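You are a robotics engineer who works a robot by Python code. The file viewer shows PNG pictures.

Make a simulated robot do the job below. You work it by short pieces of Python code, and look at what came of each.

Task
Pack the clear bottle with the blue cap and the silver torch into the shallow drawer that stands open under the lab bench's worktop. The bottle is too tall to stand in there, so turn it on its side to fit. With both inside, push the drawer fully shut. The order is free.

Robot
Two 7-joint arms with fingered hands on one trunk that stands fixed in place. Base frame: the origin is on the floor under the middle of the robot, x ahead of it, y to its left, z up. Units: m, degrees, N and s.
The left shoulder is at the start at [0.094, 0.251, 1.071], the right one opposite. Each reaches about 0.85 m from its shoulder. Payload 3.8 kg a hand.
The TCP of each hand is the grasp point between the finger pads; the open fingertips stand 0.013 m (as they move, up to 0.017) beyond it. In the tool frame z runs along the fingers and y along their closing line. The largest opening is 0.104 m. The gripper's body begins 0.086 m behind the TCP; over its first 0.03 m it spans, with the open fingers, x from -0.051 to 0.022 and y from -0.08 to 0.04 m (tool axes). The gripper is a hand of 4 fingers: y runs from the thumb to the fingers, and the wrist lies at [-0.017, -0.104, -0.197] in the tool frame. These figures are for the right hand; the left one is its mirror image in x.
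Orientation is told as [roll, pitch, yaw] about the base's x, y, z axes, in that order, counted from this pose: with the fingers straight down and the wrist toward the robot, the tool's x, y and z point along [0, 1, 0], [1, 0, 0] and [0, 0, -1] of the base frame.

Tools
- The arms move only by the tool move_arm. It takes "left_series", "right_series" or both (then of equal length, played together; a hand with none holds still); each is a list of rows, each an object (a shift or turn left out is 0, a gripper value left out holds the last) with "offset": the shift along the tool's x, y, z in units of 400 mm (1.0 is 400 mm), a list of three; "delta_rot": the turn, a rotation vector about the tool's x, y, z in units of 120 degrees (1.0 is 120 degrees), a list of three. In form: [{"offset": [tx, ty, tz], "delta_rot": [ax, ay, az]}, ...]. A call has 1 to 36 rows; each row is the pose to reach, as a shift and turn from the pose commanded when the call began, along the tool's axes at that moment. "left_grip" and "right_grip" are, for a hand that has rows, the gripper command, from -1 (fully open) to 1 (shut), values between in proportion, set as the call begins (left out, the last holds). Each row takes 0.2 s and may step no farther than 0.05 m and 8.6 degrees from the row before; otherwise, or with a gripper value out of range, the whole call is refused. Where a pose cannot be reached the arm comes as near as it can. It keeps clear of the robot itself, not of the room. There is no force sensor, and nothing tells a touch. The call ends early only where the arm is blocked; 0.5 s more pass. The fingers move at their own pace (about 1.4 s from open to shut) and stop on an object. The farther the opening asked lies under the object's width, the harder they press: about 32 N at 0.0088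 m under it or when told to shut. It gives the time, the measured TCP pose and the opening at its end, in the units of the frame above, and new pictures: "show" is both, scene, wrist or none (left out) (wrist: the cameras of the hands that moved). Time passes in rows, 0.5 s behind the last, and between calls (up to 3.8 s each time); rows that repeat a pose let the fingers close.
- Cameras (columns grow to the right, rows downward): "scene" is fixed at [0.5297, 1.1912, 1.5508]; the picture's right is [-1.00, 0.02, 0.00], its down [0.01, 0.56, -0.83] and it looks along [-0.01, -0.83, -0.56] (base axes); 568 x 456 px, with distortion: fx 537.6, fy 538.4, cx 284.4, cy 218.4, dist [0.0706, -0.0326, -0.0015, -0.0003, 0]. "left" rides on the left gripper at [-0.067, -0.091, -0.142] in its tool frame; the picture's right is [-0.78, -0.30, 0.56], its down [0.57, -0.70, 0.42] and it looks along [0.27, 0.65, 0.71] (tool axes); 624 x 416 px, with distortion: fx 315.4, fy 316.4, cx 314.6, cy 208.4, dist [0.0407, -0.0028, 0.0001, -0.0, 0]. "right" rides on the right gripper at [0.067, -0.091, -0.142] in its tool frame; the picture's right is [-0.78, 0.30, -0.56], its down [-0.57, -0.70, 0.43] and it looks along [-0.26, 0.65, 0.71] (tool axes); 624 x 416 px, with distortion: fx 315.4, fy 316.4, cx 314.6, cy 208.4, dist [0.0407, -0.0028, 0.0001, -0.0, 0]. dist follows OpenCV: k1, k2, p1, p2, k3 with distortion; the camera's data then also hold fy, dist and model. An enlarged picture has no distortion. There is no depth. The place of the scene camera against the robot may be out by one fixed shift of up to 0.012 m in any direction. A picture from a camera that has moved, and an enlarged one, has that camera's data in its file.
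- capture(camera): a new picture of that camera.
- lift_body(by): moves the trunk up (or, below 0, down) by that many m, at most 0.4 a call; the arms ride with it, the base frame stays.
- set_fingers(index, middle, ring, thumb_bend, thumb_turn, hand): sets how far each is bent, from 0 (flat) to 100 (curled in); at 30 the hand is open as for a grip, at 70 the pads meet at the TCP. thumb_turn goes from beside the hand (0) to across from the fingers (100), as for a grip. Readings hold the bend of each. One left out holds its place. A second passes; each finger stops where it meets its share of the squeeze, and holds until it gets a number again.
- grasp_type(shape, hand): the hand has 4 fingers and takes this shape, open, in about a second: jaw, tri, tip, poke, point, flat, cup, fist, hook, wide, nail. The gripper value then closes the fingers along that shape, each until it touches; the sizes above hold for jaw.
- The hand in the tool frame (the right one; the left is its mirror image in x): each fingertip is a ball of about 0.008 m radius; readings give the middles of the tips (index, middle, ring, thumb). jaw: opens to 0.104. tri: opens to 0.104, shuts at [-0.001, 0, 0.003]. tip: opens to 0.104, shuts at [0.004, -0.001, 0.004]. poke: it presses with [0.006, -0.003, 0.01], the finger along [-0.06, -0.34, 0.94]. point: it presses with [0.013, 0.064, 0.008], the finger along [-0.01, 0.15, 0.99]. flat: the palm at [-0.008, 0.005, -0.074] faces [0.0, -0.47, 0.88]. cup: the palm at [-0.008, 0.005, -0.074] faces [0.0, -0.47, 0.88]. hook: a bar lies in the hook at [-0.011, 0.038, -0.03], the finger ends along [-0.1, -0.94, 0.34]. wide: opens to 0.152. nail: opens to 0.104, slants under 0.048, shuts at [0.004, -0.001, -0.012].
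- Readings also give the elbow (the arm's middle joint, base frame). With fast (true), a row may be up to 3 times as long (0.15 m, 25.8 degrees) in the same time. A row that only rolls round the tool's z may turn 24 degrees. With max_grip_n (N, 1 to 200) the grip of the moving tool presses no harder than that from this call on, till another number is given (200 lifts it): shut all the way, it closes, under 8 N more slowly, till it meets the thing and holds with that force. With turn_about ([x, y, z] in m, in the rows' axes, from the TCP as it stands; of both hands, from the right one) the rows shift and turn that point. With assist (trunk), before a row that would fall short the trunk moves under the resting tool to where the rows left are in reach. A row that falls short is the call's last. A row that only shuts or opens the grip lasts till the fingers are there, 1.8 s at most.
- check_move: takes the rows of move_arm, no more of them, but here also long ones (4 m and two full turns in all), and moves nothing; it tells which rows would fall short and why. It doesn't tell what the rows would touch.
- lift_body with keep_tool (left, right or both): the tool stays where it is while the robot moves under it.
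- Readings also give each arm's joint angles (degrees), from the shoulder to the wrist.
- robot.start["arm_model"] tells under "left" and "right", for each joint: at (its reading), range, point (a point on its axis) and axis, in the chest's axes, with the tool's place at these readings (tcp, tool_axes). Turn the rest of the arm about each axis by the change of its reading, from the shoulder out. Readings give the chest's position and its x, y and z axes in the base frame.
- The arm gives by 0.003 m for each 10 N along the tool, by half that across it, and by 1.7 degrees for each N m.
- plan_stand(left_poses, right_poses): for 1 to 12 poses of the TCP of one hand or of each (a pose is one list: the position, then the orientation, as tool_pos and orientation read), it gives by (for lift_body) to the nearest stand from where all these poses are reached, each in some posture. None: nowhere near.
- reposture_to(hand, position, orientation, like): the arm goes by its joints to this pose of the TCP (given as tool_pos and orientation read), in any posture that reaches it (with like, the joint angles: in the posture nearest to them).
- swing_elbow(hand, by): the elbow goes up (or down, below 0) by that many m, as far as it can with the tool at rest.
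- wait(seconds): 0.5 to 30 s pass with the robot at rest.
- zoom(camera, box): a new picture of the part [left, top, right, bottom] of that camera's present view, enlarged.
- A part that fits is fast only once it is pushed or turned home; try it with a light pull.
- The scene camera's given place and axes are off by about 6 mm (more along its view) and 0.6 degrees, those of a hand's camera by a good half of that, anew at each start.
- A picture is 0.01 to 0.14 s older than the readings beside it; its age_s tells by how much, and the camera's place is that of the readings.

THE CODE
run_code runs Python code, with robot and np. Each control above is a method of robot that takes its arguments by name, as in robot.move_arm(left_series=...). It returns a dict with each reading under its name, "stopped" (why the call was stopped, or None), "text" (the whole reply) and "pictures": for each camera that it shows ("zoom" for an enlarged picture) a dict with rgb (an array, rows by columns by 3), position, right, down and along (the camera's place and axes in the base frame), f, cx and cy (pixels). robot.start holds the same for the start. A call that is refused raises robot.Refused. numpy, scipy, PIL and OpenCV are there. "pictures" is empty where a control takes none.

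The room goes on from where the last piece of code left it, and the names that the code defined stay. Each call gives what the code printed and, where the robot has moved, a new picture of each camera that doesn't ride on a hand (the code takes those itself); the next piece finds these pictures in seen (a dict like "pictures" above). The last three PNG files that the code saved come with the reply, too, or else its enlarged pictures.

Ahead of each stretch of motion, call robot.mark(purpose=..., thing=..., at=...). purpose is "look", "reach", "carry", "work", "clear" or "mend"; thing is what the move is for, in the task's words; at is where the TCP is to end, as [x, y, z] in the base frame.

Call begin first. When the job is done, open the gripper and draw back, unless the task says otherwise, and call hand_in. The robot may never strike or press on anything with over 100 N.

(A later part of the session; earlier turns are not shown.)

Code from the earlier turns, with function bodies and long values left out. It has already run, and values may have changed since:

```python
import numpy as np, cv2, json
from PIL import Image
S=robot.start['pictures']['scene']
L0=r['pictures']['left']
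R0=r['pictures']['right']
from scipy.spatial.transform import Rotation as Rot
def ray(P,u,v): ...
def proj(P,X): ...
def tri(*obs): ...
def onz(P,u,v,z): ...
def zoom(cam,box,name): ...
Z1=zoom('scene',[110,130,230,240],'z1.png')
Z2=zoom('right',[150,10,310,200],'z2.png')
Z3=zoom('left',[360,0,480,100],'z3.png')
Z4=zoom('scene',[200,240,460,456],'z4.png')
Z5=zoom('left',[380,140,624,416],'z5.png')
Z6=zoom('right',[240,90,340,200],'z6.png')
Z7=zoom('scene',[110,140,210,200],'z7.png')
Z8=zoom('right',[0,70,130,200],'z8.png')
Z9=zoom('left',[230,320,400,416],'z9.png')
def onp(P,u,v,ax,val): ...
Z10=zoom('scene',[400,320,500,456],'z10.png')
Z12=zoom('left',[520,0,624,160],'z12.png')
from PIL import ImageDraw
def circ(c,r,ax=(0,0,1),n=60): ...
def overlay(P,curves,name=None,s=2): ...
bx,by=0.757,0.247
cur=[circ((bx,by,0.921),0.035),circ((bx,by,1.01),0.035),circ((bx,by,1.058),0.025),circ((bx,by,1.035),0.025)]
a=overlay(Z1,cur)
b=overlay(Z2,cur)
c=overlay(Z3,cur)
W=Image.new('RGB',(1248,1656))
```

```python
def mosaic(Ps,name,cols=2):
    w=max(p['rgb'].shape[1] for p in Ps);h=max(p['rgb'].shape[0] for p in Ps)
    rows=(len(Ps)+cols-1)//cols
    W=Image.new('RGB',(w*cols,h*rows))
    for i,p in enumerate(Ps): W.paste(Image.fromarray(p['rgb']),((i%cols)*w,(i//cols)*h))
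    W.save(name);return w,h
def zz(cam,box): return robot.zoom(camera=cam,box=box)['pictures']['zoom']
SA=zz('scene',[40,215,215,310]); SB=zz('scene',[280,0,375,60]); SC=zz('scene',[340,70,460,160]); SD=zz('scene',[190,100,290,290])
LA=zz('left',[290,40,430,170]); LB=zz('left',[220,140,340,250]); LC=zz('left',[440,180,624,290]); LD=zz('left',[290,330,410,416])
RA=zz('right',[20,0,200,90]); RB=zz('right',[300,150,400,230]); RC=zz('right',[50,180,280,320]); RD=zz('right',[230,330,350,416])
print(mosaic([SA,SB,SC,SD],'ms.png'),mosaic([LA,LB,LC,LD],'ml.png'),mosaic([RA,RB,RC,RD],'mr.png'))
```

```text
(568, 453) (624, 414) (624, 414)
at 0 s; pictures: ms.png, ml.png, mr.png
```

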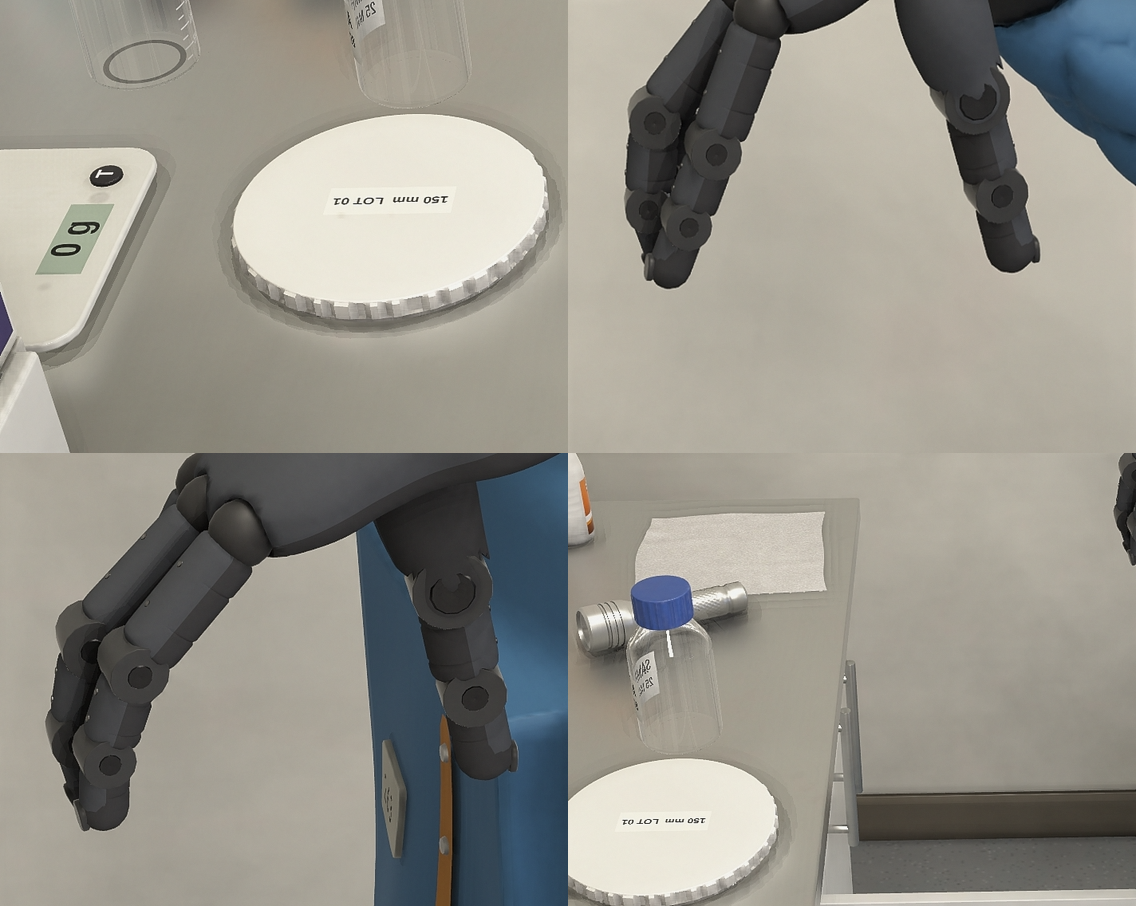

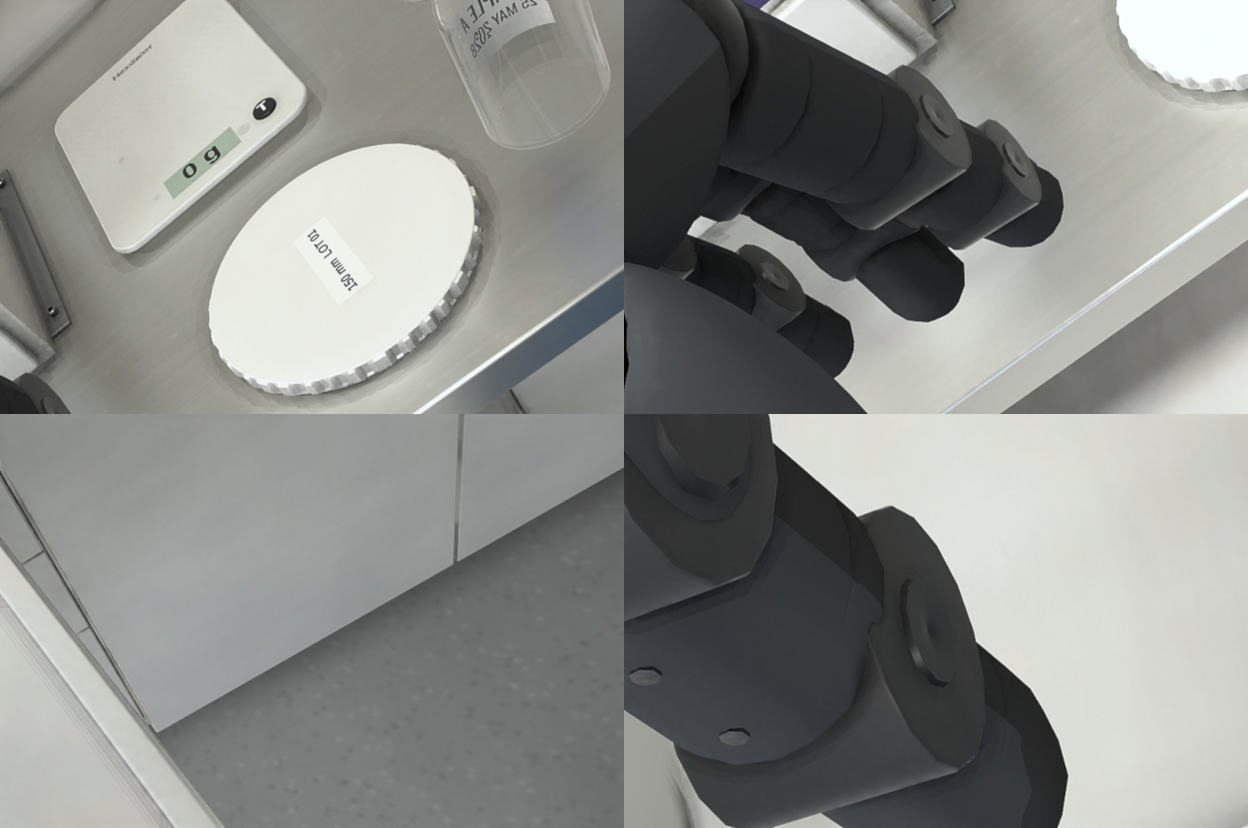

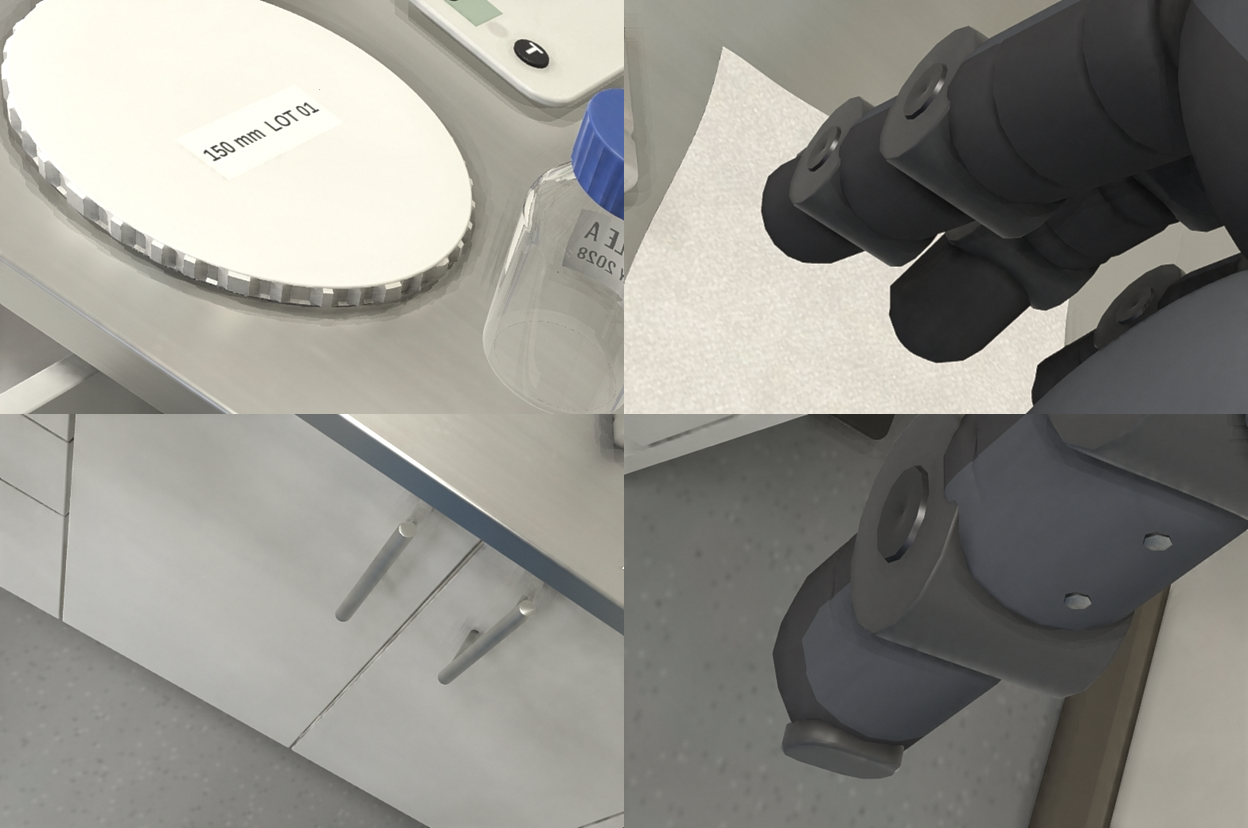

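```python
from scipy.optimize import least_squares
R0m=np.array([[0,1,0],[1,0,0],[0,0,-1.]]).T
def ori2R(o): return Rot.from_euler('xyz',o,degrees=True).as_matrix()@R0m
def R2ori(R): return Rot.from_matrix(R@R0m.T).as_euler('xyz',degrees=True)
st=robot.start
def tipw(st,h,i): return np.array(st[h+'_tool_pos'])+ori2R(st[h+'_orientation'])@np.array(st[h+'_fingertips'][i])
def corr(P,c):
    Q=dict(P);M=np.array([P['right'],P['down'],P['along']]).T
    M2=M@Rot.from_rotvec(c[3:]).as_matrix()
    Q['position']=np.array(P['position'])+M@c[:3];Q['right'],Q['down'],Q['along']=M2.T
    return Q
pts={
'T':[(0,SA,106,176),(1,LA,264,108),(2,RA,531,53)],
'1a':[(0,SA,446,199),(1,LA,353,286),(2,RA,208,156)],
'1b':[(0,SA,335,201),(1,LA,311,232),(2,RA,314,107)],
'disp':[(0,SA,113,204),(1,LA,242,142),(2,RA,502,13)],
'gap':[(1,LC,456,148),(2,RC,292,333)],
'door':[(1,LC,157,319),(2,RC,63,207)],
'h1':[(2,RC,407,113),(1,Z12,465,193),(0,SD,277,258)],
'h2':[(2,RC,527,192),(0,SD,282,210)],
'cap':[(0,Z1,241,111),(2,Z2,262,59)],
'fi':[(0,Z4,424,43),(1,Z5,556,313)],'fo':[(0,Z4,443,42),(1,Z5,577,337)],
'nap':[(0,SD,257,138),(2,R0,280.2,230.2)],
'beak':[(0,SA,145,61),(2,Z2,335,130)],
}
known=[(0,SB,105,267,tipw(st,'right',0)),(0,SB,440,250,tipw(st,'right',3)),(0,SC,105,355,tipw(st,'left',2)),(0,SC,481,299,tipw(st,'left',3)),
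(1,LB,401,208,tipw(st,'left',0)),(1,LB,298,279,tipw(st,'left',1)),(1,LB,191,342,tipw(st,'left',2)),
(2,RB,191,210,tipw(st,'right',0)),(2,RB,321,308,tipw(st,'right',1)),(2,RD,234,254,tipw(st,'right',3))]
names=list(pts)
X0=np.array([tri(*[(P,u,v) for _,P,u,v in pts[n]])[0] for n in names])
sig=np.array([[.006,.006,.009]+[np.radians(.5)]*3,[.003]*3+[np.radians(.35)]*3,[.003]*3+[np.radians(.35)]*3])
def perp(P,u,v,X):
    o,d=ray(P,u,v);w=X-o;return w-d*(w@d)
def res(x):
    C=x[:18].reshape(3,6);X=x[18:].reshape(-1,3);r=list((C/sig).ravel())
    for n,Xi in zip(names,X):
        for c,P,u,v in pts[n]: r+=list(perp(corr(P,C[c]),u,v,Xi)/(0.002 if n in('gap','door','nap','h1','h2') else 0.0008))
    for c,P,u,v,Xk in known: r+=list(perp(corr(P,C[c]),u,v,Xk)/0.0015)
    D=dict(zip(names,X))
    r+=[(D['1a'][2]-D['1b'][2])/.001,(D['gap'][2]-D['door'][2])/.002,(D['h1'][2]-D['h2'][2])/.002,(D['nap'][2]-D['beak'][2])/.003]
    return np.array(r)
sol=least_squares(res,np.r_[np.zeros(18),X0.ravel()],x_scale=0.01)
C=sol.x[:18].reshape(3,6);print(sol.cost);print((C[:,:3]*1000).round(1),np.degrees(C[:,3:]).round(2))
for n,X in zip(names,sol.x[18:].reshape(-1,3)): print(n,X.round(4))
for c,P,u,v,Xk in known: print(c,(perp(corr(P,C[c]),u,v,Xk)*1000).round(1))
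cS=lambda P:corr(P,C[0]);cL=lambda P:corr(P,C[1]);cR=lambda P:corr(P,C[2])
print('torch tail',tri((cS(Z7),480,167),(cR(Z6),292,354)),'head',tri((cS(Z7),95,254),(cR(Z6),270,95)))
print('base ctr',tri((cS(Z1),277,360),(cR(Z2),206,198),(cL(Z3),376,296)))
print('side inner top',tri((cS(Z4),415,98),(cL(Z5),486,324)))
for z in (0.915,0.92,0.925):
  print(z,'edge S',[onz(cS(S),u/2,v/2,z)[:2] for u,v in [(486,239),(455,580),(417,900)]])
  print(z,'edge R',[onz(cR(R0),u/2,v/2,z)[:2] for u,v in [(0,111),(200,247),(420,400),(650,555)]])
  print(z,'edge L',[onz(cL(L0),u/2,v/2,z)[:2] for u,v in [(1248,8),(850,295),(545,512)]])
```

```text
101.46415700409041
[[-8.2  5.5  3. ]
 [ 2.  -2.3  4. ]
 [-1.3  0.7 -2. ]] [[-0.41  0.04  0.59]
 [ 0.3  -0.13  0.21]
 [-0.06 -0.28 -0.45]]
T [0.9198 0.3733 0.9254]
1a [0.7223 0.3987 0.9237]
1b [0.7849 0.3984 0.9236]
disp [0.9136 0.3962 0.9259]
gap [0.6791 0.0592 0.1212]
door [0.6787 0.3604 0.1211]
h1 [0.6331 0.1088 0.8344]
h2 [0.6331 0.0171 0.8342]
cap [0.7624 0.2523 1.0488]
fi [0.3034 0.3635 0.8693]
fo [0.286  0.3635 0.8702]
nap [ 0.6563 -0.012   0.9051]
beak [0.9429 0.2254 0.9051]
0 [ 1.4  0.  -0.2]
0 [-0.4 -0.4  1.6]
0 [ 0.3  0.1 -0.3]
0 [ 1.   0.4 -1.5]
1 [0.6 0.8 0.9]
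1 [ 0.  -0.8 -0.4]
1 [0.2 0.  0.3]
2 [-0.4 -0.  -0.4]
2 [-0.7  0.8 -1.1]
2 [-1.2 -0.9  0.2]
torch tail (array([0.7358, 0.0249, 0.9223]), [0.0016, 0.0016]) head (array([0.8784, 0.1067, 0.9279]), [0.0007, 0.0007])
base ctr (array([0.7629, 0.2514, 0.9068]), [0.0018, 0.0024, 0.0028])
side inner top (array([0.3176, 0.4069, 0.8403]), [0.0003, 0.0003])
0.915 edge S [array([ 0.6273, -0.2191]), array([0.6256, 0.4907]), array([0.6298, 0.7885])]
0.915 edge R [array([0.6258, 0.4272]), array([0.6246, 0.2966]), array([0.6212, 0.1153]), array([ 0.6226, -0.1235])]
0.915 edge L [array([0.6225, 0.0504]), array([0.6232, 0.3501]), array([0.628 , 0.6874])]
0.92 edge S [array([ 0.6266, -0.2079]), array([0.6249, 0.4963]), array([0.629 , 0.7917])]
0.92 edge R [array([0.6226, 0.4237]), array([0.6214, 0.2946]), array([0.6181, 0.1152]), array([ 0.6194, -0.1208])]
0.92 edge L [array([0.6184, 0.0546]), array([0.619 , 0.3508]), array([0.6238, 0.6842])]
0.925 edge S [array([ 0.6259, -0.1967]), array([0.6242, 0.5019]), array([0.6283, 0.7949])]
0.925 edge R [array([0.6194, 0.4202]), array([0.6182, 0.2925]), array([0.6149, 0.1152]), array([ 0.6163, -0.1182])]
0.925 edge L [array([0.6142, 0.0588]), array([0.6149, 0.3515]), array([0.6196, 0.681 ])]
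at 0 s; pictures: none, as the robot has not moved
```

```python
for n,Xi in zip(names,sol.x[18:].reshape(-1,3)):
    print(n,[(c,(perp(corr(P,C[c]),u,v,Xi)*1000).round(1).tolist()) for c,P,u,v in pts[n]])
print(res(sol.x)[-4:])
for P in (SA,LA,RA): print({k:P[k] for k in ('f','cx','cy')},P['rgb'].shape,P['position'],P['along'])
# consistency of zoom with full picture
for Pz,Pf,uv in [(SA,S,(106,176)),(LA,L0,(264,108)),(RA,R0,(531,53)),(Z5,L0,(577,337))]:
    o,d=ray(Pz,*uv);print(proj(Pf,o+d))
```

```text
T [(0, [-1.0, -0.1, -0.5]), (1, [-0.8, 1.0, -1.4]), (2, [1.8, -0.9, 1.9])]
1a [(0, [-0.5, -0.0, -0.1]), (1, [-0.8, 0.3, -0.9]), (2, [1.2, -0.3, 0.9])]
1b [(0, [-0.4, 0.0, -0.1]), (1, [-0.6, -0.0, -0.8]), (2, [1.0, 0.0, 1.0])]
disp [(0, [3.1, -0.5, 2.5]), (1, [1.8, -1.6, 2.7]), (2, [-4.9, 2.1, -5.2])]
gap [(1, [0.8, 0.4, 0.1]), (2, [-0.8, -0.4, -0.2])]
door [(1, [-1.0, -0.5, -0.3]), (2, [1.0, 0.5, 0.4])]
h1 [(2, [-1.2, -1.3, -0.7]), (1, [0.6, 2.2, -0.9]), (0, [0.6, -0.9, 1.4])]
h2 [(2, [-1.3, 0.5, -0.8]), (0, [1.3, -0.5, 0.9])]
cap [(0, [-0.8, 0.3, -0.9]), (2, [0.8, -0.3, 0.9])]
fi [(0, [-0.4, 0.1, -0.0]), (1, [0.4, -0.1, 0.0])]
fo [(0, [-0.1, 0.0, -0.0]), (1, [0.1, -0.0, 0.0])]
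nap [(0, [0.9, -0.3, 0.7]), (2, [-0.9, 0.3, -0.7])]
beak [(0, [-1.0, 0.4, -1.3]), (2, [1.0, -0.4, 1.2])]
[ 0.13461801  0.02933751  0.07036408 -0.01951935]
{'f': 1775.0, 'cx': 796.3, 'cy': 81.3} (453, 568, 3) [0.5297 1.1912 1.5508] [-0.0137 -0.8282 -0.5603]
{'f': 1020.2, 'cx': 166.0, 'cy': 536.8} (414, 624, 3) [0.2652 0.4123 1.3463] [ 0.6479  0.2644 -0.7144]
{'f': 1143.2, 'cx': 1030.8, 'cy': 743.8} (414, 624, 3) [0.3407 0.1107 1.3632] [ 0.6459 -0.2667 -0.7153]
[[ 73.17990913 247.26766934]]
[[345.12078879  74.4201016 ]]
[[173.73537011  13.08264051]]
[[603.97027163 367.77638261]]
at 0 s; pictures: none, as the robot has not moved
```

```python
pts.pop('disp');names=list(pts)
X0=np.array([tri(*[(P,u,v) for _,P,u,v in pts[n]])[0] for n in names])
sol=least_squares(res,np.r_[np.zeros(18),X0.ravel()],x_scale=0.01)
C=sol.x[:18].reshape(3,6);print(sol.cost);print((C[:,:3]*1000).round(1),np.degrees(C[:,3:]).round(2))
cov=np.linalg.inv(sol.jac.T@sol.jac);sd=np.sqrt(np.diag(cov))[18:].reshape(-1,3)
for n,X,s in zip(names,sol.x[18:].reshape(-1,3),sd): print(n,X.round(4),(s*1000).round(1),[(c,round(np.linalg.norm(perp(corr(P,C[c]),u,v,X))*1000,1)) for c,P,u,v in pts[n]])
for c,P,u,v,Xk in known: print(c,(perp(corr(P,C[c]),u,v,Xk)*1000).round(1))
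print('torch tail',tri((cS(Z7),480,167),(cR(Z6),292,354)),'head',tri((cS(Z7),95,254),(cR(Z6),270,95)))
print('base ctr',tri((cS(Z1),277,360),(cR(Z2),206,198),(cL(Z3),376,296)))
print('side inner top',tri((cS(Z4),415,98),(cL(Z5),486,324)))
for z in (0.905,0.91,0.915,0.92):
  print(z,'edge S',[onz(cS(S),u/2,v/2,z)[:2] for u,v in [(486,239),(455,580),(417,900)]])
  print(z,'edge R',[onz(cR(R0),u/2,v/2,z)[:2] for u,v in [(0,111),(200,247),(420,400),(650,555)]])
  print(z,'edge L',[onz(cL(L0),u/2,v/2,z)[:2] for u,v in [(1248,8),(850,295),(545,512)]])
```

```text
12.042235602070887
[[-7.   8.4  4.8]
 [ 2.1 -3.2  5.1]
 [-1.   1.3 -4.4]] [[-0.24 -0.02  0.43]
 [ 0.06 -0.24  0.08]
 [ 0.01 -0.39 -0.11]]
T [0.9189 0.3758 0.9266] [3.2 2.  2.8] [(0, np.float64(0.1)), (1, np.float64(0.3)), (2, np.float64(0.3))]
1a [0.7215 0.4011 0.9254] [2.2 1.6 2.3] [(0, np.float64(0.2)), (1, np.float64(0.3)), (2, np.float64(0.2))]
1b [0.7841 0.4007 0.9252] [2.5 1.7 2.4] [(0, np.float64(0.4)), (1, np.float64(0.4)), (2, np.float64(0.6))]
gap [0.6763 0.0658 0.132 ] [ 7.2  5.2 21.2] [(1, np.float64(1.0)), (2, np.float64(1.0))]
door [0.6759 0.3644 0.132 ] [ 7.3  4.3 21.2] [(1, np.float64(0.3)), (2, np.float64(0.3))]
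h1 [0.6328 0.1116 0.8361] [2.4 2.5 3.3] [(2, np.float64(1.1)), (1, np.float64(1.4)), (0, np.float64(1.1))]
h2 [0.6325 0.0191 0.8359] [2.5 2.9 3.4] [(2, np.float64(0.8)), (0, np.float64(0.9))]
cap [0.7625 0.2538 1.0498] [2.1 1.6 1.9] [(0, np.float64(0.3)), (2, np.float64(0.3))]
fi [0.304  0.3642 0.8713] [1.5 2.  2.9] [(0, np.float64(0.2)), (1, np.float64(0.2))]
fo [0.2866 0.3641 0.8722] [1.6 2.  2.9] [(0, np.float64(0.1)), (1, np.float64(0.1))]
nap [ 0.6559 -0.0106  0.9061] [2.5 3.  3.2] [(0, np.float64(0.5)), (2, np.float64(0.4))]
beak [0.9425 0.2268 0.9064] [3.3 2.2 3. ] [(0, np.float64(0.5)), (2, np.float64(0.5))]
0 [ 0.5  0.1 -0.5]
0 [-1.4 -0.1  1. ]
0 [ 0.3 -0.2  0.2]
0 [ 0.7  0.4 -1.3]
1 [0.5 0.5 0.7]
1 [-0.  -1.  -0.6]
1 [ 0.2 -0.1  0.2]
2 [-0.2  0.1 -0.2]
2 [-0.3  1.1 -0.9]
2 [ 0.3 -1.   0.5]
torch tail (array([0.7356, 0.026 , 0.923 ]), [0.0013, 0.0013]) head (array([0.8783, 0.1078, 0.9287]), [0.0002, 0.0002])
base ctr (array([0.7625, 0.2539, 0.908 ]), [0.0013, 0.0017, 0.0023])
side inner top (array([0.3179, 0.4075, 0.8423]), [0.0003, 0.0003])
0.905 edge S [array([ 0.6298, -0.2446]), array([0.6261, 0.4797]), array([0.6295, 0.7821])]
0.905 edge R [array([0.6343, 0.4387]), array([0.6323, 0.3039]), array([0.6276, 0.1172]), array([ 0.6275, -0.1272])]
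0.905 edge L [array([0.6321, 0.0451]), array([0.6316, 0.3508]), array([0.6352, 0.6955])]
0.91 edge S [array([ 0.6291, -0.2333]), array([0.6254, 0.4853]), array([0.6288, 0.7853])]
0.91 edge R [array([0.6311, 0.4352]), array([0.6291, 0.3018]), array([0.6244, 0.1172]), array([ 0.6243, -0.1246])]
0.91 edge L [array([0.6279, 0.0492]), array([0.6275, 0.3515]), array([0.631 , 0.6922])]
0.915 edge S [array([ 0.6284, -0.222 ]), array([0.6247, 0.4909]), array([0.628 , 0.7886])]
0.915 edge R [array([0.6279, 0.4316]), array([0.6258, 0.2997]), array([0.6213, 0.1171]), array([ 0.6211, -0.122 ])]
0.915 edge L [array([0.6238, 0.0534]), array([0.6234, 0.3522]), array([0.6269, 0.689 ])]
0.92 edge S [array([ 0.6276, -0.2107]), array([0.624 , 0.4965]), array([0.6273, 0.7918])]
0.92 edge R [array([0.6246, 0.4281]), array([0.6226, 0.2976]), array([0.6181, 0.117 ]), array([ 0.618 , -0.1194])]
0.92 edge L [array([0.6197, 0.0576]), array([0.6192, 0.3528]), array([0.6227, 0.6857])]
at 0 s; pictures: none, as the robot has not moved
```

```python
print('floor corner',onp(cS(Z4),406,161,1,0.4075),onp(cS(Z4),406,161,0,0.3179))
zs=0.8423
print('floor back',onp(cS(Z4),60,167,1,0.4075), 'side top back',onp(cS(Z4),66,104,2,zs),onp(cS(Z4),66,96,2,zs))
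print('side top R',[onz(cR(Z8),u,v,zs) for u,v in [(146,91),(168,105),(0,173),(0,205)]])
print('other side top',[onz(cL(Z9),u,v,zs) for u,v in [(117,288),(135,283),(139,412),(158,412)]])
print('handle', [onp(cS(Z10),u,v,0,0.255) for u,v in [(246,68),(361,405)]])
print('switch', onz(cR(Z6),285,191,0.941))
print('timer',tri((cS(S),178/2,315/2),(cR(Z2),480,178)))
AM=st['arm_model']['left']
q0=np.array(AM['at']);rng=np.array(AM['range']);PT=np.array(AM['point']);AX=np.array(AM['axis']);AX/=np.linalg.norm(AX,axis=1)[:,None]
T0=np.array(AM['tcp']);TA=np.array(AM['tool_axes']).T
def fk(q,chest):
    cp,cR_=chest
    R=np.eye(3);t=np.zeros(3);P=[]
    for i in range(7):
        P.append(R@PT[i]+t)
        Ri=Rot.from_rotvec(AX[i]*np.radians(q[i]-q0[i])).as_matrix()
        t=R@(PT[i]-Ri@PT[i])+t;R=R@Ri
    return cp+cR_@(R@T0+t),cR_@R@TA,np.array([cp+cR_@p for p in P])
def chest_of(r): return np.array(r['chest position']),np.array(r['chest axes']).T
ch0=chest_of(st)
print(fk(q0,ch0))
def ik(p,R,qs,chest,w=0.0005):
    def f(q):
        pp,RR,_=fk(q,chest)
        return np.r_[(pp-p)*10,Rot.from_matrix(RR@R.T).as_rotvec()*2,(q-qs)*w*0.1]
    s=least_squares(f,np.clip(qs,rng[:,0]+1.01,rng[:,1]-1.01),bounds=(rng[:,0]+1,rng[:,1]-1))
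    pp,RR,P=fk(s.x,chest)
    return s.x,np.linalg.norm(pp-p),np.degrees(np.linalg.norm(Rot.from_matrix(RR@R.T).as_rotvec())),P
def Rside(a,tilt=0):
    a=np.radians(a);z=np.array([np.cos(a),-np.sin(a),0]);x=np.array([0,0,-1.]);y=np.cross(z,x)
    R=np.array([x,y,z]).T
    return R@Rot.from_rotvec([0,np.radians(tilt),0]).as_matrix()
def Rdown(yaw,tilt=0,pitch=0):
    return ori2R([0,0,yaw])@Rot.from_rotvec([0,np.radians(tilt),0]).as_matrix()@Rot.from_rotvec([np.radians(pitch),0,0]).as_matrix()
def pose(p,R): return [float(v) for v in np.r_[p,R2ori(R)].round(4)]
print(Rside(30,20).round(2))
for a in (0,20,35,50):
    print(a,robot.plan_stand(left_poses=[pose([0.7625,0.254,0.97],Rside(a))])['text'])
for tl in (0,15,30,-15,-30):
    print('torch',tl,Rdown(-60.2,tl)[:,2].round(2),robot.plan_stand(left_poses=[pose([0.79,0.057,0.925],Rdown(-60.2,tl))])['text'])
```

```text
floor corner [0.3177 0.4075 0.7626] [0.3179 0.4082 0.7633]
floor back [0.6472 0.4075 0.7635] side top back [0.6363 0.407  0.8423] [0.637  0.396  0.8423]
side top R [array([0.6535, 0.4062, 0.8423]), array([0.6538, 0.3956, 0.8423]), array([0.5776, 0.4069, 0.8423]), array([0.5651, 0.3955, 0.8423])]
other side top [array([0.4581, 0.8273, 0.8423]), array([0.4557, 0.8155, 0.8423]), array([0.4022, 0.8273, 0.8423]), array([0.3983, 0.8162, 0.8423])]
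handle [array([0.255 , 0.5251, 0.8194]), array([0.255 , 0.7228, 0.8198])]
switch [0.8094 0.0737 0.941 ]
timer (array([0.9604, 0.0881, 0.9618]), [0.0017, 0.0017])
(array([0.35285382, 0.47724272, 1.20595462]), array([[ 2.64270000e-04,  9.99998370e-01,  2.25561000e-03],
       [ 1.00000397e+00, -2.49880000e-04,  5.74500000e-04],
       [ 5.93560000e-04,  2.25612000e-03, -1.00000228e+00]]), array([[0.09291081, 0.1815963 , 1.07061857],
       [0.09293082, 0.25059647, 1.07059925],
       [0.08802423, 0.34552809, 1.08889335],
       [0.09192894, 0.56274578, 1.15662176],
       [0.14289579, 0.55959591, 1.24226327],
       [0.24799935, 0.49387653, 1.40218085],
       [0.28120146, 0.49390243, 1.35834981]]))
[[-0.3   0.5   0.81]
 [ 0.17  0.87 -0.47]
 [-0.94  0.   -0.34]]
0 by: 0.0
20 by: 0.0
35 by: 0.0
50 by: 0.0
torch 0 [ 0.  0. -1.] by: None
torch 15 [ 0.22  0.13 -0.97] by: None
torch 30 [ 0.43  0.25 -0.87] by: -0.2
torch -15 [-0.22 -0.13 -0.97] by: None
torch -30 [-0.43 -0.25 -0.87] by: None
at 0 s; pictures: scene
```

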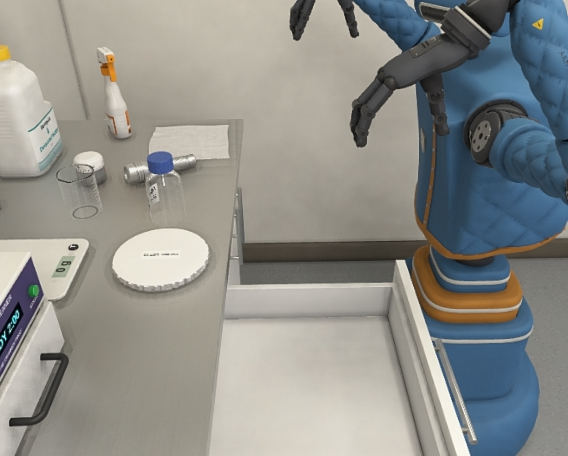

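```python
tail=np.array([0.7356,0.026,0.922]);head=np.array([0.8783,0.1078,0.927]);ud=(head-tail)/np.linalg.norm(head-tail)
print(np.degrees(np.arctan2(ud[1],ud[0])),np.linalg.norm(head-tail))
sh=fk(q0,ch0)[2][1]
for s in (0.055,):
  p=tail+ud*s
  for tl in (25,30,35,40,45,50):
    out=[]
    for pt in (-15,0,15):
        R=Rdown(-60.2,tl,pt)
        w=p+R@np.array([0.017,-0.104,-0.197])
        out.append((pt,round(np.linalg.norm(w-sh),3),w.round(2).tolist(),robot.plan_stand(left_poses=[pose(p,R)])['text']))
    print(s,tl,out)
# max reach of model
best=0
for q4 in (2,10,20,30,40):
    q=q0.copy();q[3]=q4
    P=fk(q,ch0)[2];print(q4,np.linalg.norm(P[5]-P[1]))
```

```text
29.82265246034268 0.16455859138920698
0.055 25 [(-15, np.float64(0.576), [0.66, 0.16, 1.08], 'by: -0.2'), (0, np.float64(0.598), [0.67, 0.11, 1.11], 'by: -0.2'), (15, np.float64(0.632), [0.69, 0.06, 1.13], 'by: None')]
0.055 30 [(-15, np.float64(0.566), [0.65, 0.15, 1.07], 'by: -0.2'), (0, np.float64(0.586), [0.66, 0.1, 1.1], 'by: -0.2'), (15, np.float64(0.62), [0.68, 0.05, 1.12], 'by: -0.2')]
0.055 35 [(-15, np.float64(0.556), [0.64, 0.15, 1.07], 'by: -0.2'), (0, np.float64(0.575), [0.65, 0.09, 1.09], 'by: -0.2'), (15, np.float64(0.608), [0.66, 0.04, 1.11], 'by: -0.2')]
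0.055 40 [(-15, np.float64(0.547), [0.63, 0.14, 1.06], 'by: -0.2'), (0, np.float64(0.564), [0.63, 0.09, 1.09], 'by: -0.2'), (15, np.float64(0.598), [0.65, 0.03, 1.1], 'by: -0.2')]
0.055 45 [(-15, np.float64(0.539), [0.62, 0.13, 1.05], 'by: -0.1'), (0, np.float64(0.555), [0.62, 0.08, 1.07], 'by: -0.2'), (15, np.float64(0.588), [0.64, 0.03, 1.09], 'by: -0.2')]
0.055 50 [(-15, np.float64(0.531), [0.61, 0.13, 1.04], 'by: -0.1'), (0, np.float64(0.547), [0.61, 0.07, 1.06], 'by: -0.2'), (15, np.float64(0.579), [0.62, 0.02, 1.08], 'by: -0.1')]
2 0.620897992394483
10 0.6227642001887589
20 0.6208374797934341
30 0.6141933333882165
40 0.602882462924306
at 0 s; pictures: scene
```

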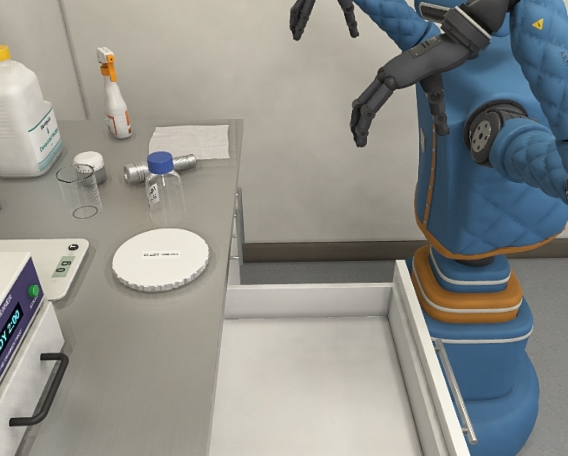

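```python
def rows_from(p0,Rs,poses):
    return [{'offset':[float(v) for v in (Rs.T@(np.array(p)-p0))/0.4],'delta_rot':[float(v) for v in np.degrees(Rot.from_matrix(Rs.T@R).as_rotvec())/120]} for p,R in poses]
p_cmd=np.array(st['left_tool_pos']);R_cmd=ori2R(st['left_orientation'])
p=tail+ud*0.055
for tl,pt in [(0,0),(15,0),(30,0),(40,0),(30,-15)]:
    R=Rdown(-60.2,tl,pt)
    q,e,ea,P=ik(p,R,q0,ch0);print(tl,pt,q.round(0),round(e,4),round(ea,2),P[3].round(2))
    r=robot.check_move(left_series=rows_from(p_cmd,R_cmd,[(p+[0,0,0.1],R),(p,R)]));print(r['text'])
print(r.keys())
```

```text
0 0 [-65. 146.  71.  78. 115. -28. -23.] 0.0944 19.59 [0.37 0.41 1.13]
left hand would fall short: row 1, 2 (row 1: joint 2 at its end (1 is at the shoulder); short by 0.174 m and 17.0 degrees; the last pose is in reach with the trunk moved by -0.2 m; with assist the robot looks for a place from which the rows are in reach)
left fingertips at the last pose, as now bent (base frame): [[0.801, -0.005, 0.922], [0.822, 0.006, 0.921], [0.842, 0.017, 0.925], [0.752, 0.104, 0.924]]
15 0 [-65. 146.  72.  83.  93. -26. -12.] 0.0876 16.61 [0.37 0.41 1.13]
left hand would fall short: row 1, 2 (row 1: joint 2 at its end (1 is at the shoulder); short by 0.158 m and 15.0 degrees; another posture of the arm reaches the last pose; with assist the robot looks for a place from which the rows are in reach)
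left fingertips at the last pose, as now bent (base frame): [[0.802, -0.004, 0.919], [0.822, 0.006, 0.924], [0.841, 0.017, 0.935], [0.753, 0.104, 0.924]]
30 0 [-65. 146.  71.  87.  68. -25.   1.] 0.0829 14.56 [0.37 0.41 1.13]
left hand would fall short: row 1, 2 (row 1: joint 2 at its end (1 is at the shoulder); short by 0.148 m and 15.0 degrees; another posture of the arm reaches the last pose; with assist the robot looks for a place from which the rows are in reach)
left fingertips at the last pose, as now bent (base frame): [[0.804, -0.003, 0.917], [0.822, 0.006, 0.927], [0.838, 0.015, 0.943], [0.753, 0.104, 0.925]]
40 0 [-65. 146.  70.  90.  51. -26.  10.] 0.0813 13.87 [0.37 0.41 1.13]
left hand would fall short: row 1, 2 (row 1: joint 2 at its end (1 is at the shoulder); short by 0.143 m and 16.0 degrees; another posture of the arm reaches the last pose; with assist the robot looks for a place from which the rows are in reach)
left fingertips at the last pose, as now bent (base frame): [[0.805, -0.003, 0.915], [0.822, 0.006, 0.929], [0.835, 0.013, 0.948], [0.753, 0.105, 0.925]]
30 -15 [-65. 146.  67.  85.  71. -13.  -1.] 0.069 8.23 [0.37 0.41 1.13]
left hand would fall short: row 1, 2 (row 1: joint 2 at its end (1 is at the shoulder); short by 0.095 m and 11.0 degrees; another posture of the arm reaches the last pose; with assist the robot looks for a place from which the rows are in reach)
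left fingertips at the last pose, as now bent (base frame): [[0.796, -0.006, 0.93], [0.815, 0.003, 0.941], [0.831, 0.013, 0.956], [0.761, 0.106, 0.911]]
dict_keys(['stopped', 'text', 'left hand would fall short', 'left fingertips at the last pose, as now bent (base frame)', 'pictures'])
at 0 s; pictures: scene
```

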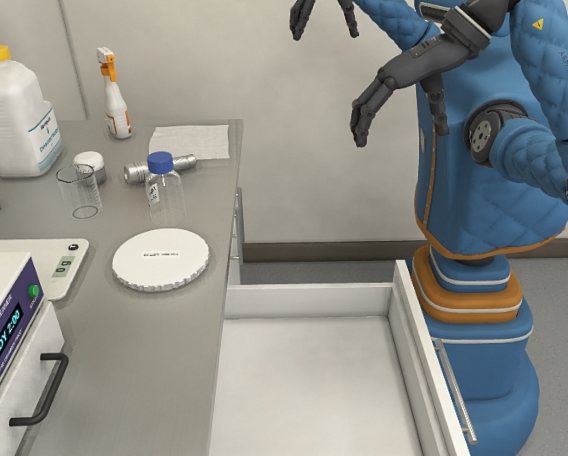

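```python
B=np.array([0.7625,0.2538,0.976])
def swivel_solutions(p,R,chest,n=12,seed=0):
    rs=np.random.RandomState(seed);out=[]
    for i in range(n):
        qs=rs.uniform(rng[:,0],rng[:,1])
        q,e,ea,P=ik(p,R,qs,chest)
        if e<0.002 and ea<0.5: out.append((q,P[3]))
    return out
def ik_elbow(p,R,ez,qs,chest):
    def f(q):
        pp,RR,P=fk(q,chest)
        return np.r_[(pp-p)*10,Rot.from_matrix(RR@R.T).as_rotvec()*2,(P[3][2]-ez)*0.3,(q-qs)*1e-5]
    s=least_squares(f,np.clip(qs,rng[:,0]+1.01,rng[:,1]-1.01),bounds=(rng[:,0]+1,rng[:,1]-1))
    pp,RR,P=fk(s.x,chest)
    return s.x,np.linalg.norm(pp-p),np.degrees(np.linalg.norm(Rot.from_matrix(RR@R.T).as_rotvec())),P
def show(n,o): print(n,o[0].round(0),round(o[1],4),round(o[2],1),'elbow',o[3][3].round(2),'wrist',o[3][5].round(2))
Rb=Rside(25,12)
for o in swivel_solutions(B,Rb,ch0,16): print(o[0].round(0),o[1].round(2))
pre=B-Rb[:,2]*0.11
print(robot.check_move(left_series=rows_from(p_cmd,R_cmd,[(pre,Rb),(B,Rb),(B+[0,0,0.08],Rb),([0.46,0.6,1.0],Rdown(90,-12)),([0.46,0.6,0.79],Rdown(90,-12))]))['text'])
# minimal-motion simulation
from scipy.spatial.transform import Slerp
def lin(pa,Ra,pb,Rb_,n):
    sl=Slerp([0,1],Rot.from_matrix([Ra,Rb_]))
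    return [(np.array(pa)+(np.array(pb)-np.array(pa))*t,sl(t).as_matrix()) for t in np.arange(1,n+1)/n]
q=q0.copy()
for pp,RR in lin(p_cmd,R_cmd,pre,Rb,12)+lin(pre,Rb,B,Rb,3):
    o=ik(pp,RR,q,ch0);q=o[0];show('',o)
```

```text
[ 83.  45. -77.  98.  -1. -65. 167.] [0.33 0.46 1.  ]
[ 109.   43. -114.   98.    5.  -64. -171.] [0.35 0.45 1.09]
[ 50. -22.  21.  98. -17. -46.  66.] [0.3  0.14 0.85]
[ 50. -22.  21.  98. -17. -46.  66.] [0.3  0.14 0.85]
[ 109.   43. -114.   98.    5.  -64. -171.] [0.35 0.45 1.09]
[ 46.  -6.   5.  98. -17. -51.  88.] [0.3  0.22 0.82]
[ 129.   29. -146.   98.   12.  -60. -146.] [0.36 0.39 1.19]
[ 46.  -1.  -1.  98. 163.  53. -85.] [0.3  0.25 0.82]
[  50.  -21.   20.   98.  163.   47. -113.] [0.3  0.14 0.85]
[ 55.  29. -34.  98. -10. -62. 134.] [0.31 0.39 0.88]
every row is in reach
left fingertips at the last pose, as now bent (base frame): [[0.472, 0.658, 0.792], [0.449, 0.659, 0.786], [0.425, 0.659, 0.785], [0.459, 0.539, 0.791]]
 [  25.   98.   43.  105.  102. -102.   28.] 0.0 0.0 elbow [0.1  0.57 1.14] wrist [0.27 0.49 1.37]
 [ 24.  94.  42. 110.  99. -97.  37.] 0.0 0.0 elbow [0.11 0.57 1.12] wrist [0.28 0.49 1.35]
 [ 22.  90.  40. 114.  94. -91.  46.] 0.0 0.0 elbow [0.11 0.57 1.1 ] wrist [0.29 0.48 1.32]
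 [ 21.  87.  38. 119.  89. -85.  56.] 0.0 0.0 elbow [0.12 0.57 1.08] wrist [0.3  0.46 1.28]
 [ 19.  85.  35. 123.  82. -78.  66.] 0.0 0.0 elbow [0.12 0.57 1.06] wrist [0.31 0.45 1.25]
 [ 16.  84.  31. 126.  74. -71.  78.] 0.0 0.0 elbow [0.12 0.57 1.05] wrist [0.33 0.43 1.22]
 [ 13.  86.  25. 129.  63. -62.  94.] 0.0 0.0 elbow [0.12 0.57 1.06] wrist [0.34 0.42 1.19]
 [  4.  94.  22. 131.  49. -53. 117.] 0.0 0.0 elbow [0.12 0.57 1.1 ] wrist [0.36 0.39 1.15]
 [-12. 102.  27. 131.  31. -50. 144.] 0.0 0.0 elbow [0.15 0.56 1.14] wrist [0.38 0.37 1.12]
 [-27. 110.  34. 129.  17. -54. 167.] 0.0 0.0 elbow [0.19 0.55 1.15] wrist [0.4  0.34 1.09]
 [-60. 111.  66. 126.  10. -64. 171.] 0.0 0.0 elbow [0.23 0.54 1.1 ] wrist [0.42 0.32 1.05]
 [-65. 116.  71. 121.  14. -66. 171.] 0.0113 7.5 elbow [0.26 0.53 1.1 ] wrist [0.45 0.3  1.06]
 [-65. 123.  70. 114.  16. -64. 171.] 0.0133 8.9 elbow [0.29 0.51 1.11] wrist [0.48 0.28 1.06]
 [-65. 129.  69. 106.  19. -62. 171.] 0.0151 10.1 elbow [0.31 0.48 1.11] wrist [0.51 0.27 1.05]
 [-65. 136.  68.  97.  22. -58. 171.] 0.0165 11.2 elbow [0.34 0.46 1.12] wrist [0.55 0.25 1.05]
at 0 s; pictures: scene
```

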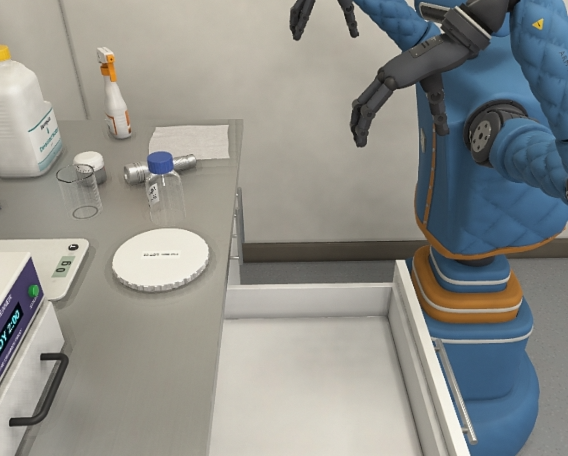

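```python
qn=np.array([83,45,-77,98,-1,-65,150.])
for a in (0,25,45,60):
  for tl in (10,25):
    for ez in (0.97,1.05):
        show(f'a{a} t{tl} ez{ez}',ik_elbow(B,Rside(a,tl),ez,qn,ch0))
print()
for yaw in (90,60,30,0):
  for ez in (1.0,1.1):
    show(f'place yaw{yaw} ez{ez}',ik_elbow(np.array([0.46,0.62,0.79]),Rdown(yaw,-15),ez,np.array([60,60,-60,90,30,-70,100.]),ch0))
print()
for tl in (15,25,35):
  for ez in (1.05,1.12):
    show(f'torch t{tl} ez{ez}',ik_elbow(tail+ud*0.055,Rdown(-60.2,tl),ez,np.array([100,10,-80,40,60,-50,30.]),ch0))
for yaw in (-90,-60,-30):
  for ez in (1.0,1.1):
    show(f'tplace yaw{yaw} ez{ez}',ik_elbow(np.array([0.48,0.5,0.78]),Rdown(yaw,25),ez,np.array([70,50,-70,80,60,-50,30.]),ch0))
```

```text
a0 t10 ez0.97 [ 80.  28. -72.  87. -12. -93. 168.] 0.0 0.0 elbow [0.37 0.38 0.97] wrist [0.57 0.15 0.99]
a0 t10 ez1.05 [ 83.  29. -77.  87.  -8. -94. 171.] 0.0001 0.0 elbow [0.38 0.38 0.98] wrist [0.57 0.15 0.99]
a0 t25 ez0.97 [ 79.  25. -61.  86.  -4. -98. 149.] 0.0 0.0 elbow [0.38 0.36 0.97] wrist [0.58 0.15 1.04]
a0 t25 ez1.05 [ 97.  29. -89.  86.  16. -96. 167.] 0.0 0.0 elbow [0.39 0.38 1.05] wrist [0.58 0.15 1.04]
a25 t10 ez0.97 [ 76.  43. -68.  97.  -6. -64. 163.] 0.0 0.0 elbow [0.33 0.45 0.97] wrist [0.54 0.24 0.99]
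a25 t10 ez1.05 [ 85.  45. -81.  97.  -3. -64. 171.] 0.0 0.0 elbow [0.33 0.46 1.  ] wrist [0.54 0.24 0.99]
a25 t25 ez0.97 [ 76.  39. -58.  96.   9. -72. 139.] 0.0 0.0 elbow [0.34 0.44 0.97] wrist [0.55 0.24 1.04]
a25 t25 ez1.05 [ 96.  44. -88.  96.  17. -68. 157.] 0.0 0.0 elbow [0.34 0.45 1.05] wrist [0.55 0.24 1.04]
a45 t10 ez0.97 [ 72.  50. -61.  94.   6. -34. 150.] 0.0 0.0 elbow [0.3  0.48 0.97] wrist [0.55 0.32 0.99]
a45 t10 ez1.05 [ 88.  53. -85.  94.  -1. -33. 171.] 0.0 0.0 elbow [0.31 0.49 1.02] wrist [0.55 0.32 0.99]
a45 t25 ez0.97 [ 72.  46. -52.  93.  28. -48. 118.] 0.0 0.0 elbow [0.31 0.47 0.97] wrist [0.56 0.31 1.04]
a45 t25 ez1.05 [ 96.  52. -86.  93.  27. -40. 141.] 0.0 0.0 elbow [0.32 0.49 1.05] wrist [0.56 0.31 1.04]
a60 t10 ez0.97 [ 71.  50. -57.  84.  53. -15. 101.] 0.0 0.0 elbow [0.3  0.48 0.97] wrist [0.57 0.37 0.99]
a60 t10 ez1.05 [ 92.  54. -89.  84.  -1.  -7. 171.] 0.0 0.0 elbow [0.3  0.49 1.04] wrist [0.57 0.37 0.99]
a60 t25 ez0.97 [ 72.  46. -48.  84.  57. -37.  85.] 0.0 0.0 elbow [0.31 0.47 0.97] wrist [0.58 0.36 1.04]
a60 t25 ez1.05 [ 95.  53. -86.  84.  58. -22. 105.] 0.0 0.0 elbow [0.31 0.49 1.05] wrist [0.58 0.36 1.04]

place yaw90 ez1.0 [ 142.   93. -146.  108.   43.  -78.  122.] 0.0001 0.0 elbow [0.11 0.57 1.05] wrist [0.39 0.52 0.98]
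place yaw90 ez1.1 [  2.  97. -14. 108.  47. -71. 130.] 0.0 0.0 elbow [0.13 0.57 1.1 ] wrist [0.39 0.52 0.98]
place yaw60 ez1.0 [ 145.  107. -140.  107.   44.  -61.   80.] 0.0 0.0 elbow [0.05 0.56 1.  ] wrist [0.35 0.56 0.98]
place yaw60 ez1.1 [ 57. 100. -69. 107.  48. -46.  99.] 0.0 0.0 elbow [0.08 0.57 1.1 ] wrist [0.35 0.56 0.98]
place yaw30 ez1.0 [ 143.  109. -135.   97.   73.  -47.   30.] 0.0 0.0 elbow [0.04 0.56 1.  ] wrist [0.34 0.63 0.98]
place yaw30 ez1.1 [ 61. 102. -75.  97.  86. -26.  36.] 0.0 0.0 elbow [0.07 0.57 1.1 ] wrist [0.34 0.63 0.98]
place yaw0 ez1.0 [ 151.  100. -146.   78.  112.  -52.  -24.] 0.0 0.0 elbow [0.08 0.57 1.02] wrist [0.36 0.69 0.98]
place yaw0 ez1.1 [ 24.  98. -42.  78. 144. -38. -40.] 0.0 0.0 elbow [0.11 0.57 1.1 ] wrist [0.36 0.69 0.98]

torch t15 ez1.05 [ 98. -11.  -1.  17.  20. -68. -55.] 0.0003 0.1 elbow [0.41 0.19 1.08] wrist [0.7  0.13 1.12]
torch t15 ez1.12 [ 112.   -7. -141.   15.  163.  -53.  -56.] 0.0001 0.0 elbow [0.41 0.19 1.1 ] wrist [0.7  0.13 1.12]
torch t25 ez1.05 [ 95.   5. -62.  44.  63. -60. -34.] 0.0 0.0 elbow [0.42 0.25 1.05] wrist [0.67 0.11 1.11]
torch t25 ez1.12 [ 112.    6. -108.   44.  105.  -42.  -32.] 0.0 0.0 elbow [0.41 0.26 1.12] wrist [0.67 0.11 1.11]
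torch t35 ez1.05 [ 96.  10. -74.  56.  57. -54. -23.] 0.0 0.0 elbow [0.41 0.28 1.05] wrist [0.65 0.09 1.09]
torch t35 ez1.12 [ 112.   10. -107.   56.   82.  -39.  -15.] 0.0 0.0 elbow [0.41 0.28 1.12] wrist [0.65 0.09 1.09]
tplace yaw-90 ez1.0 [   7.   78.   -1.   88.  120.  -67. -111.] 0.0 0.0 elbow [0.12 0.57 1.  ] wrist [0.41 0.6  0.97]
tplace yaw-90 ez1.1 [ 137.   87. -146.   88.  140.  -56. -122.] 0.0 0.0 elbow [0.13 0.57 1.07] wrist [0.41 0.6  0.97]
tplace yaw-60 ez1.0 [ 146.  102. -146.  105.  102.  -42.  -72.] 0.0 0.0 elbow [0.08 0.57 1.02] wrist [0.37 0.56 0.97]
tplace yaw-60 ez1.1 [ 33.  98. -48. 105. 126. -25. -85.] 0.0 0.0 elbow [0.1  0.57 1.1 ] wrist [0.37 0.56 0.97]
tplace yaw-30 ez1.0 [ 144.  102. -146.  117.   55.  -41.   -7.] 0.0 0.0 elbow [0.07 0.57 1.02] wrist [0.36 0.49 0.97]
tplace yaw-30 ez1.1 [ 35.  98. -50. 117.  48. -27.  13.] 0.0 0.0 elbow [0.1  0.57 1.1 ] wrist [0.36 0.49 0.97]
at 0 s; pictures: none, as the robot has not moved
```

```python
Rb=Rside(30,20)
pre=B-Rb[:,2]*0.12+np.array([0,0,0.0])
print(pre)
o=ik_elbow(pre,Rb,1.01,qn,ch0);show('pre',o);qpre=o[0]
show('B',ik(B,Rb,qpre,ch0))
for t in np.linspace(0,1,11):
    q=q0+(qpre-q0)*t;pp,RR,P=fk(q,ch0);print(round(t,1),pp.round(3),RR[:,2].round(2),'elb',P[3].round(2),'wr',P[5].round(2))
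Rp=Rdown(90,20);Rt=Rdown(-60.2,25);pt_=tail+ud*0.055
seq=[(pre,Rb),(B,Rb),(B+[0,0,0.08],Rb),([0.44,0.6,1.0],Rp),([0.44,0.6,0.80],Rp),([0.44,0.6,1.0],Rp),([0.6,0.3,1.08],Rdown(15,22)),(pt_+[-0.03,-0.015,0.1],Rt),(pt_,Rt)]
print(robot.check_move(left_series=rows_from(p_cmd,R_cmd,seq))['text'])
q=qpre.copy();a=seq[0]
for b in seq[1:]:
    for pp,RR in lin(a[0],a[1],b[0],b[1],6):
        o=ik(pp,RR,q,ch0);q=o[0]
    show(str(np.round(b[0],2)),o);a=b
```

```text
[0.66484428 0.31018156 1.01704242]
pre [ 74.  64. -58. 120.  17. -67. 147.] 0.0 0.0 elbow [0.25 0.53 1.01] wrist [0.45 0.31 1.07]
B [ 77.  44. -63.  97.   9. -62. 146.] 0.0 0.0 elbow [0.33 0.46 0.98] wrist [0.55 0.26 1.03]
0.0 [0.353 0.477 1.206] [ 0.  0. -1.] elb [0.09 0.56 1.16] wr [0.25 0.49 1.4 ]
0.1 [0.389 0.499 1.175] [ 0.05 -0.1  -0.99] elb [0.1  0.57 1.13] wr [0.27 0.51 1.37]
0.2 [0.425 0.517 1.142] [ 0.12 -0.18 -0.98] elb [0.1  0.57 1.11] wr [0.3  0.52 1.33]
0.3 [0.462 0.528 1.111] [ 0.22 -0.22 -0.95] elb [0.11 0.57 1.09] wr [0.33 0.51 1.29]
0.4 [0.5   0.53  1.081] [ 0.33 -0.23 -0.92] elb [0.13 0.57 1.07] wr [0.36 0.51 1.25]
0.5 [0.537 0.521 1.057] [ 0.44 -0.24 -0.87] elb [0.14 0.57 1.05] wr [0.38 0.49 1.21]
0.6 [0.573 0.502 1.037] [ 0.55 -0.24 -0.8 ] elb [0.16 0.57 1.04] wr [0.41 0.46 1.18]
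0.7 [0.606 0.47  1.025] [ 0.65 -0.26 -0.71] elb [0.18 0.56 1.03] wr [0.42 0.43 1.15]
0.8 [0.635 0.427 1.018] [ 0.74 -0.3  -0.6 ] elb [0.2  0.55 1.02] wr [0.44 0.39 1.12]
0.9 [0.655 0.373 1.016] [ 0.8  -0.37 -0.48] elb [0.23 0.54 1.01] wr [0.45 0.36 1.09]
1.0 [0.665 0.31  1.017] [ 0.81 -0.47 -0.34] elb [0.25 0.53 1.01] wr [0.45 0.31 1.07]
every row is in reach
left fingertips at the last pose, as now bent (base frame): [[0.803, -0.004, 0.918], [0.822, 0.006, 0.926], [0.84, 0.016, 0.94], [0.753, 0.104, 0.925]]
[0.76 0.25 0.98] [ 77.  44. -63.  97.   8. -62. 145.] 0.0 0.0 elbow [0.33 0.46 0.98] wrist [0.55 0.26 1.03]
[0.76 0.25 1.06] [ 85.  43. -61.  97.  18. -67. 138.] 0.0 0.0 elbow [0.34 0.45 1.01] wrist [0.55 0.26 1.11]
[0.44 0.6  1.  ] [ 157.   66. -144.   89.   75. -114.   89.] 0.0 0.0 elbow [0.2  0.54 1.18] wrist [0.49 0.5  1.19]
[0.44 0.6  0.8 ] [ 132.   67. -146.   92.   72.  -92.  106.] 0.0 0.0 elbow [0.23 0.54 1.12] wrist [0.49 0.5  0.99]
[0.44 0.6  1.  ] [ 157.   66. -144.   89.   75. -114.   89.] 0.0 0.0 elbow [0.2  0.54 1.18] wrist [0.49 0.5  1.19]
[0.6  0.3  1.08] [ 148.   36. -121.   94.   84.  -88.   56.] 0.0 0.0 elbow [0.29 0.42 1.26] wrist [0.51 0.22 1.27]
[0.75 0.04 1.02] [119.   8. -99.  50.  99. -54. -25.] 0.0 0.0 elbow [0.4  0.27 1.16] wrist [0.64 0.1  1.21]
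[0.78 0.05 0.92] [ 109.    7. -100.   44.   97.  -46.  -31.] 0.0 0.0 elbow [0.41 0.26 1.11] wrist [0.67 0.11 1.11]
at 0 s; pictures: scene
```

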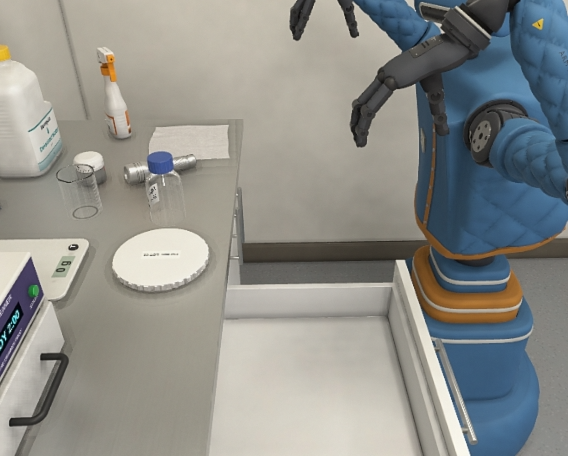

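```python
def rep(r,h='left'):
    print('t',r['t'],'stopped',r['stopped'],'pos',r[h+'_tool_pos'],'ori',r[h+'_orientation'],'w',r[h+'_grip_width'])
    print(' q',r[h+'_joint angles'],'elbow',r[h+'_elbow'],'chest',r['chest position'],'bend',r[h+'_bend'])
robot.mark(purpose='reach',thing='clear bottle with the blue cap',at=[float(v) for v in B])
r=robot.reposture_to(hand='left',position=[float(v) for v in pre],orientation=[float(v) for v in R2ori(Rb)],like=[float(v) for v in qpre])
rep(r);print(r['text'][:300]);last=r
L1=cL(robot.capture(camera='left')['pictures']['left'])
bx,by=0.7625,0.2538
cur=[circ((bx,by,0.907),0.035),circ((bx,by,0.997),0.035),circ((bx,by,1.0498),0.0245),circ((bx,by,1.026),0.0245),circ((0.753,0.401,0.925),0.088)]
overlay(L1,cur,'l1.png')
```

```text
t 4.3 stopped None pos [0.6647, 0.3122, 1.0162] ori [-69.9, 0.3, 60.0] w 0.104
 q [71.0, 63.4, -53.5, 121.5, 17.1, -68.0, 144.8] elbow [0.2448, 0.5262, 1.0004] chest [0.0793, 0.0021, 1.0738] bend [30.0, 30.0, 30.0, 30.0, 98.0]
t: 4.3
left_tool_pos: [0.6647, 0.3122, 1.0162]
left_orientation: [-69.9, 0.3, 60.0]
left_grip_width: 0.104
left_shape: jaw
left_bend: [30.0, 30.0, 30.0, 30.0, 98.0]
left_fingertips: [[-0.0115, 0.0591, 0.0032], [0.0109, 0.0596, 0.0039], [0.0351, 0.0596, -0.001], [-0.0001, -0.0599, 0.0016]]
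left_joint
at 4 s; pictures: scene, l1.png
```

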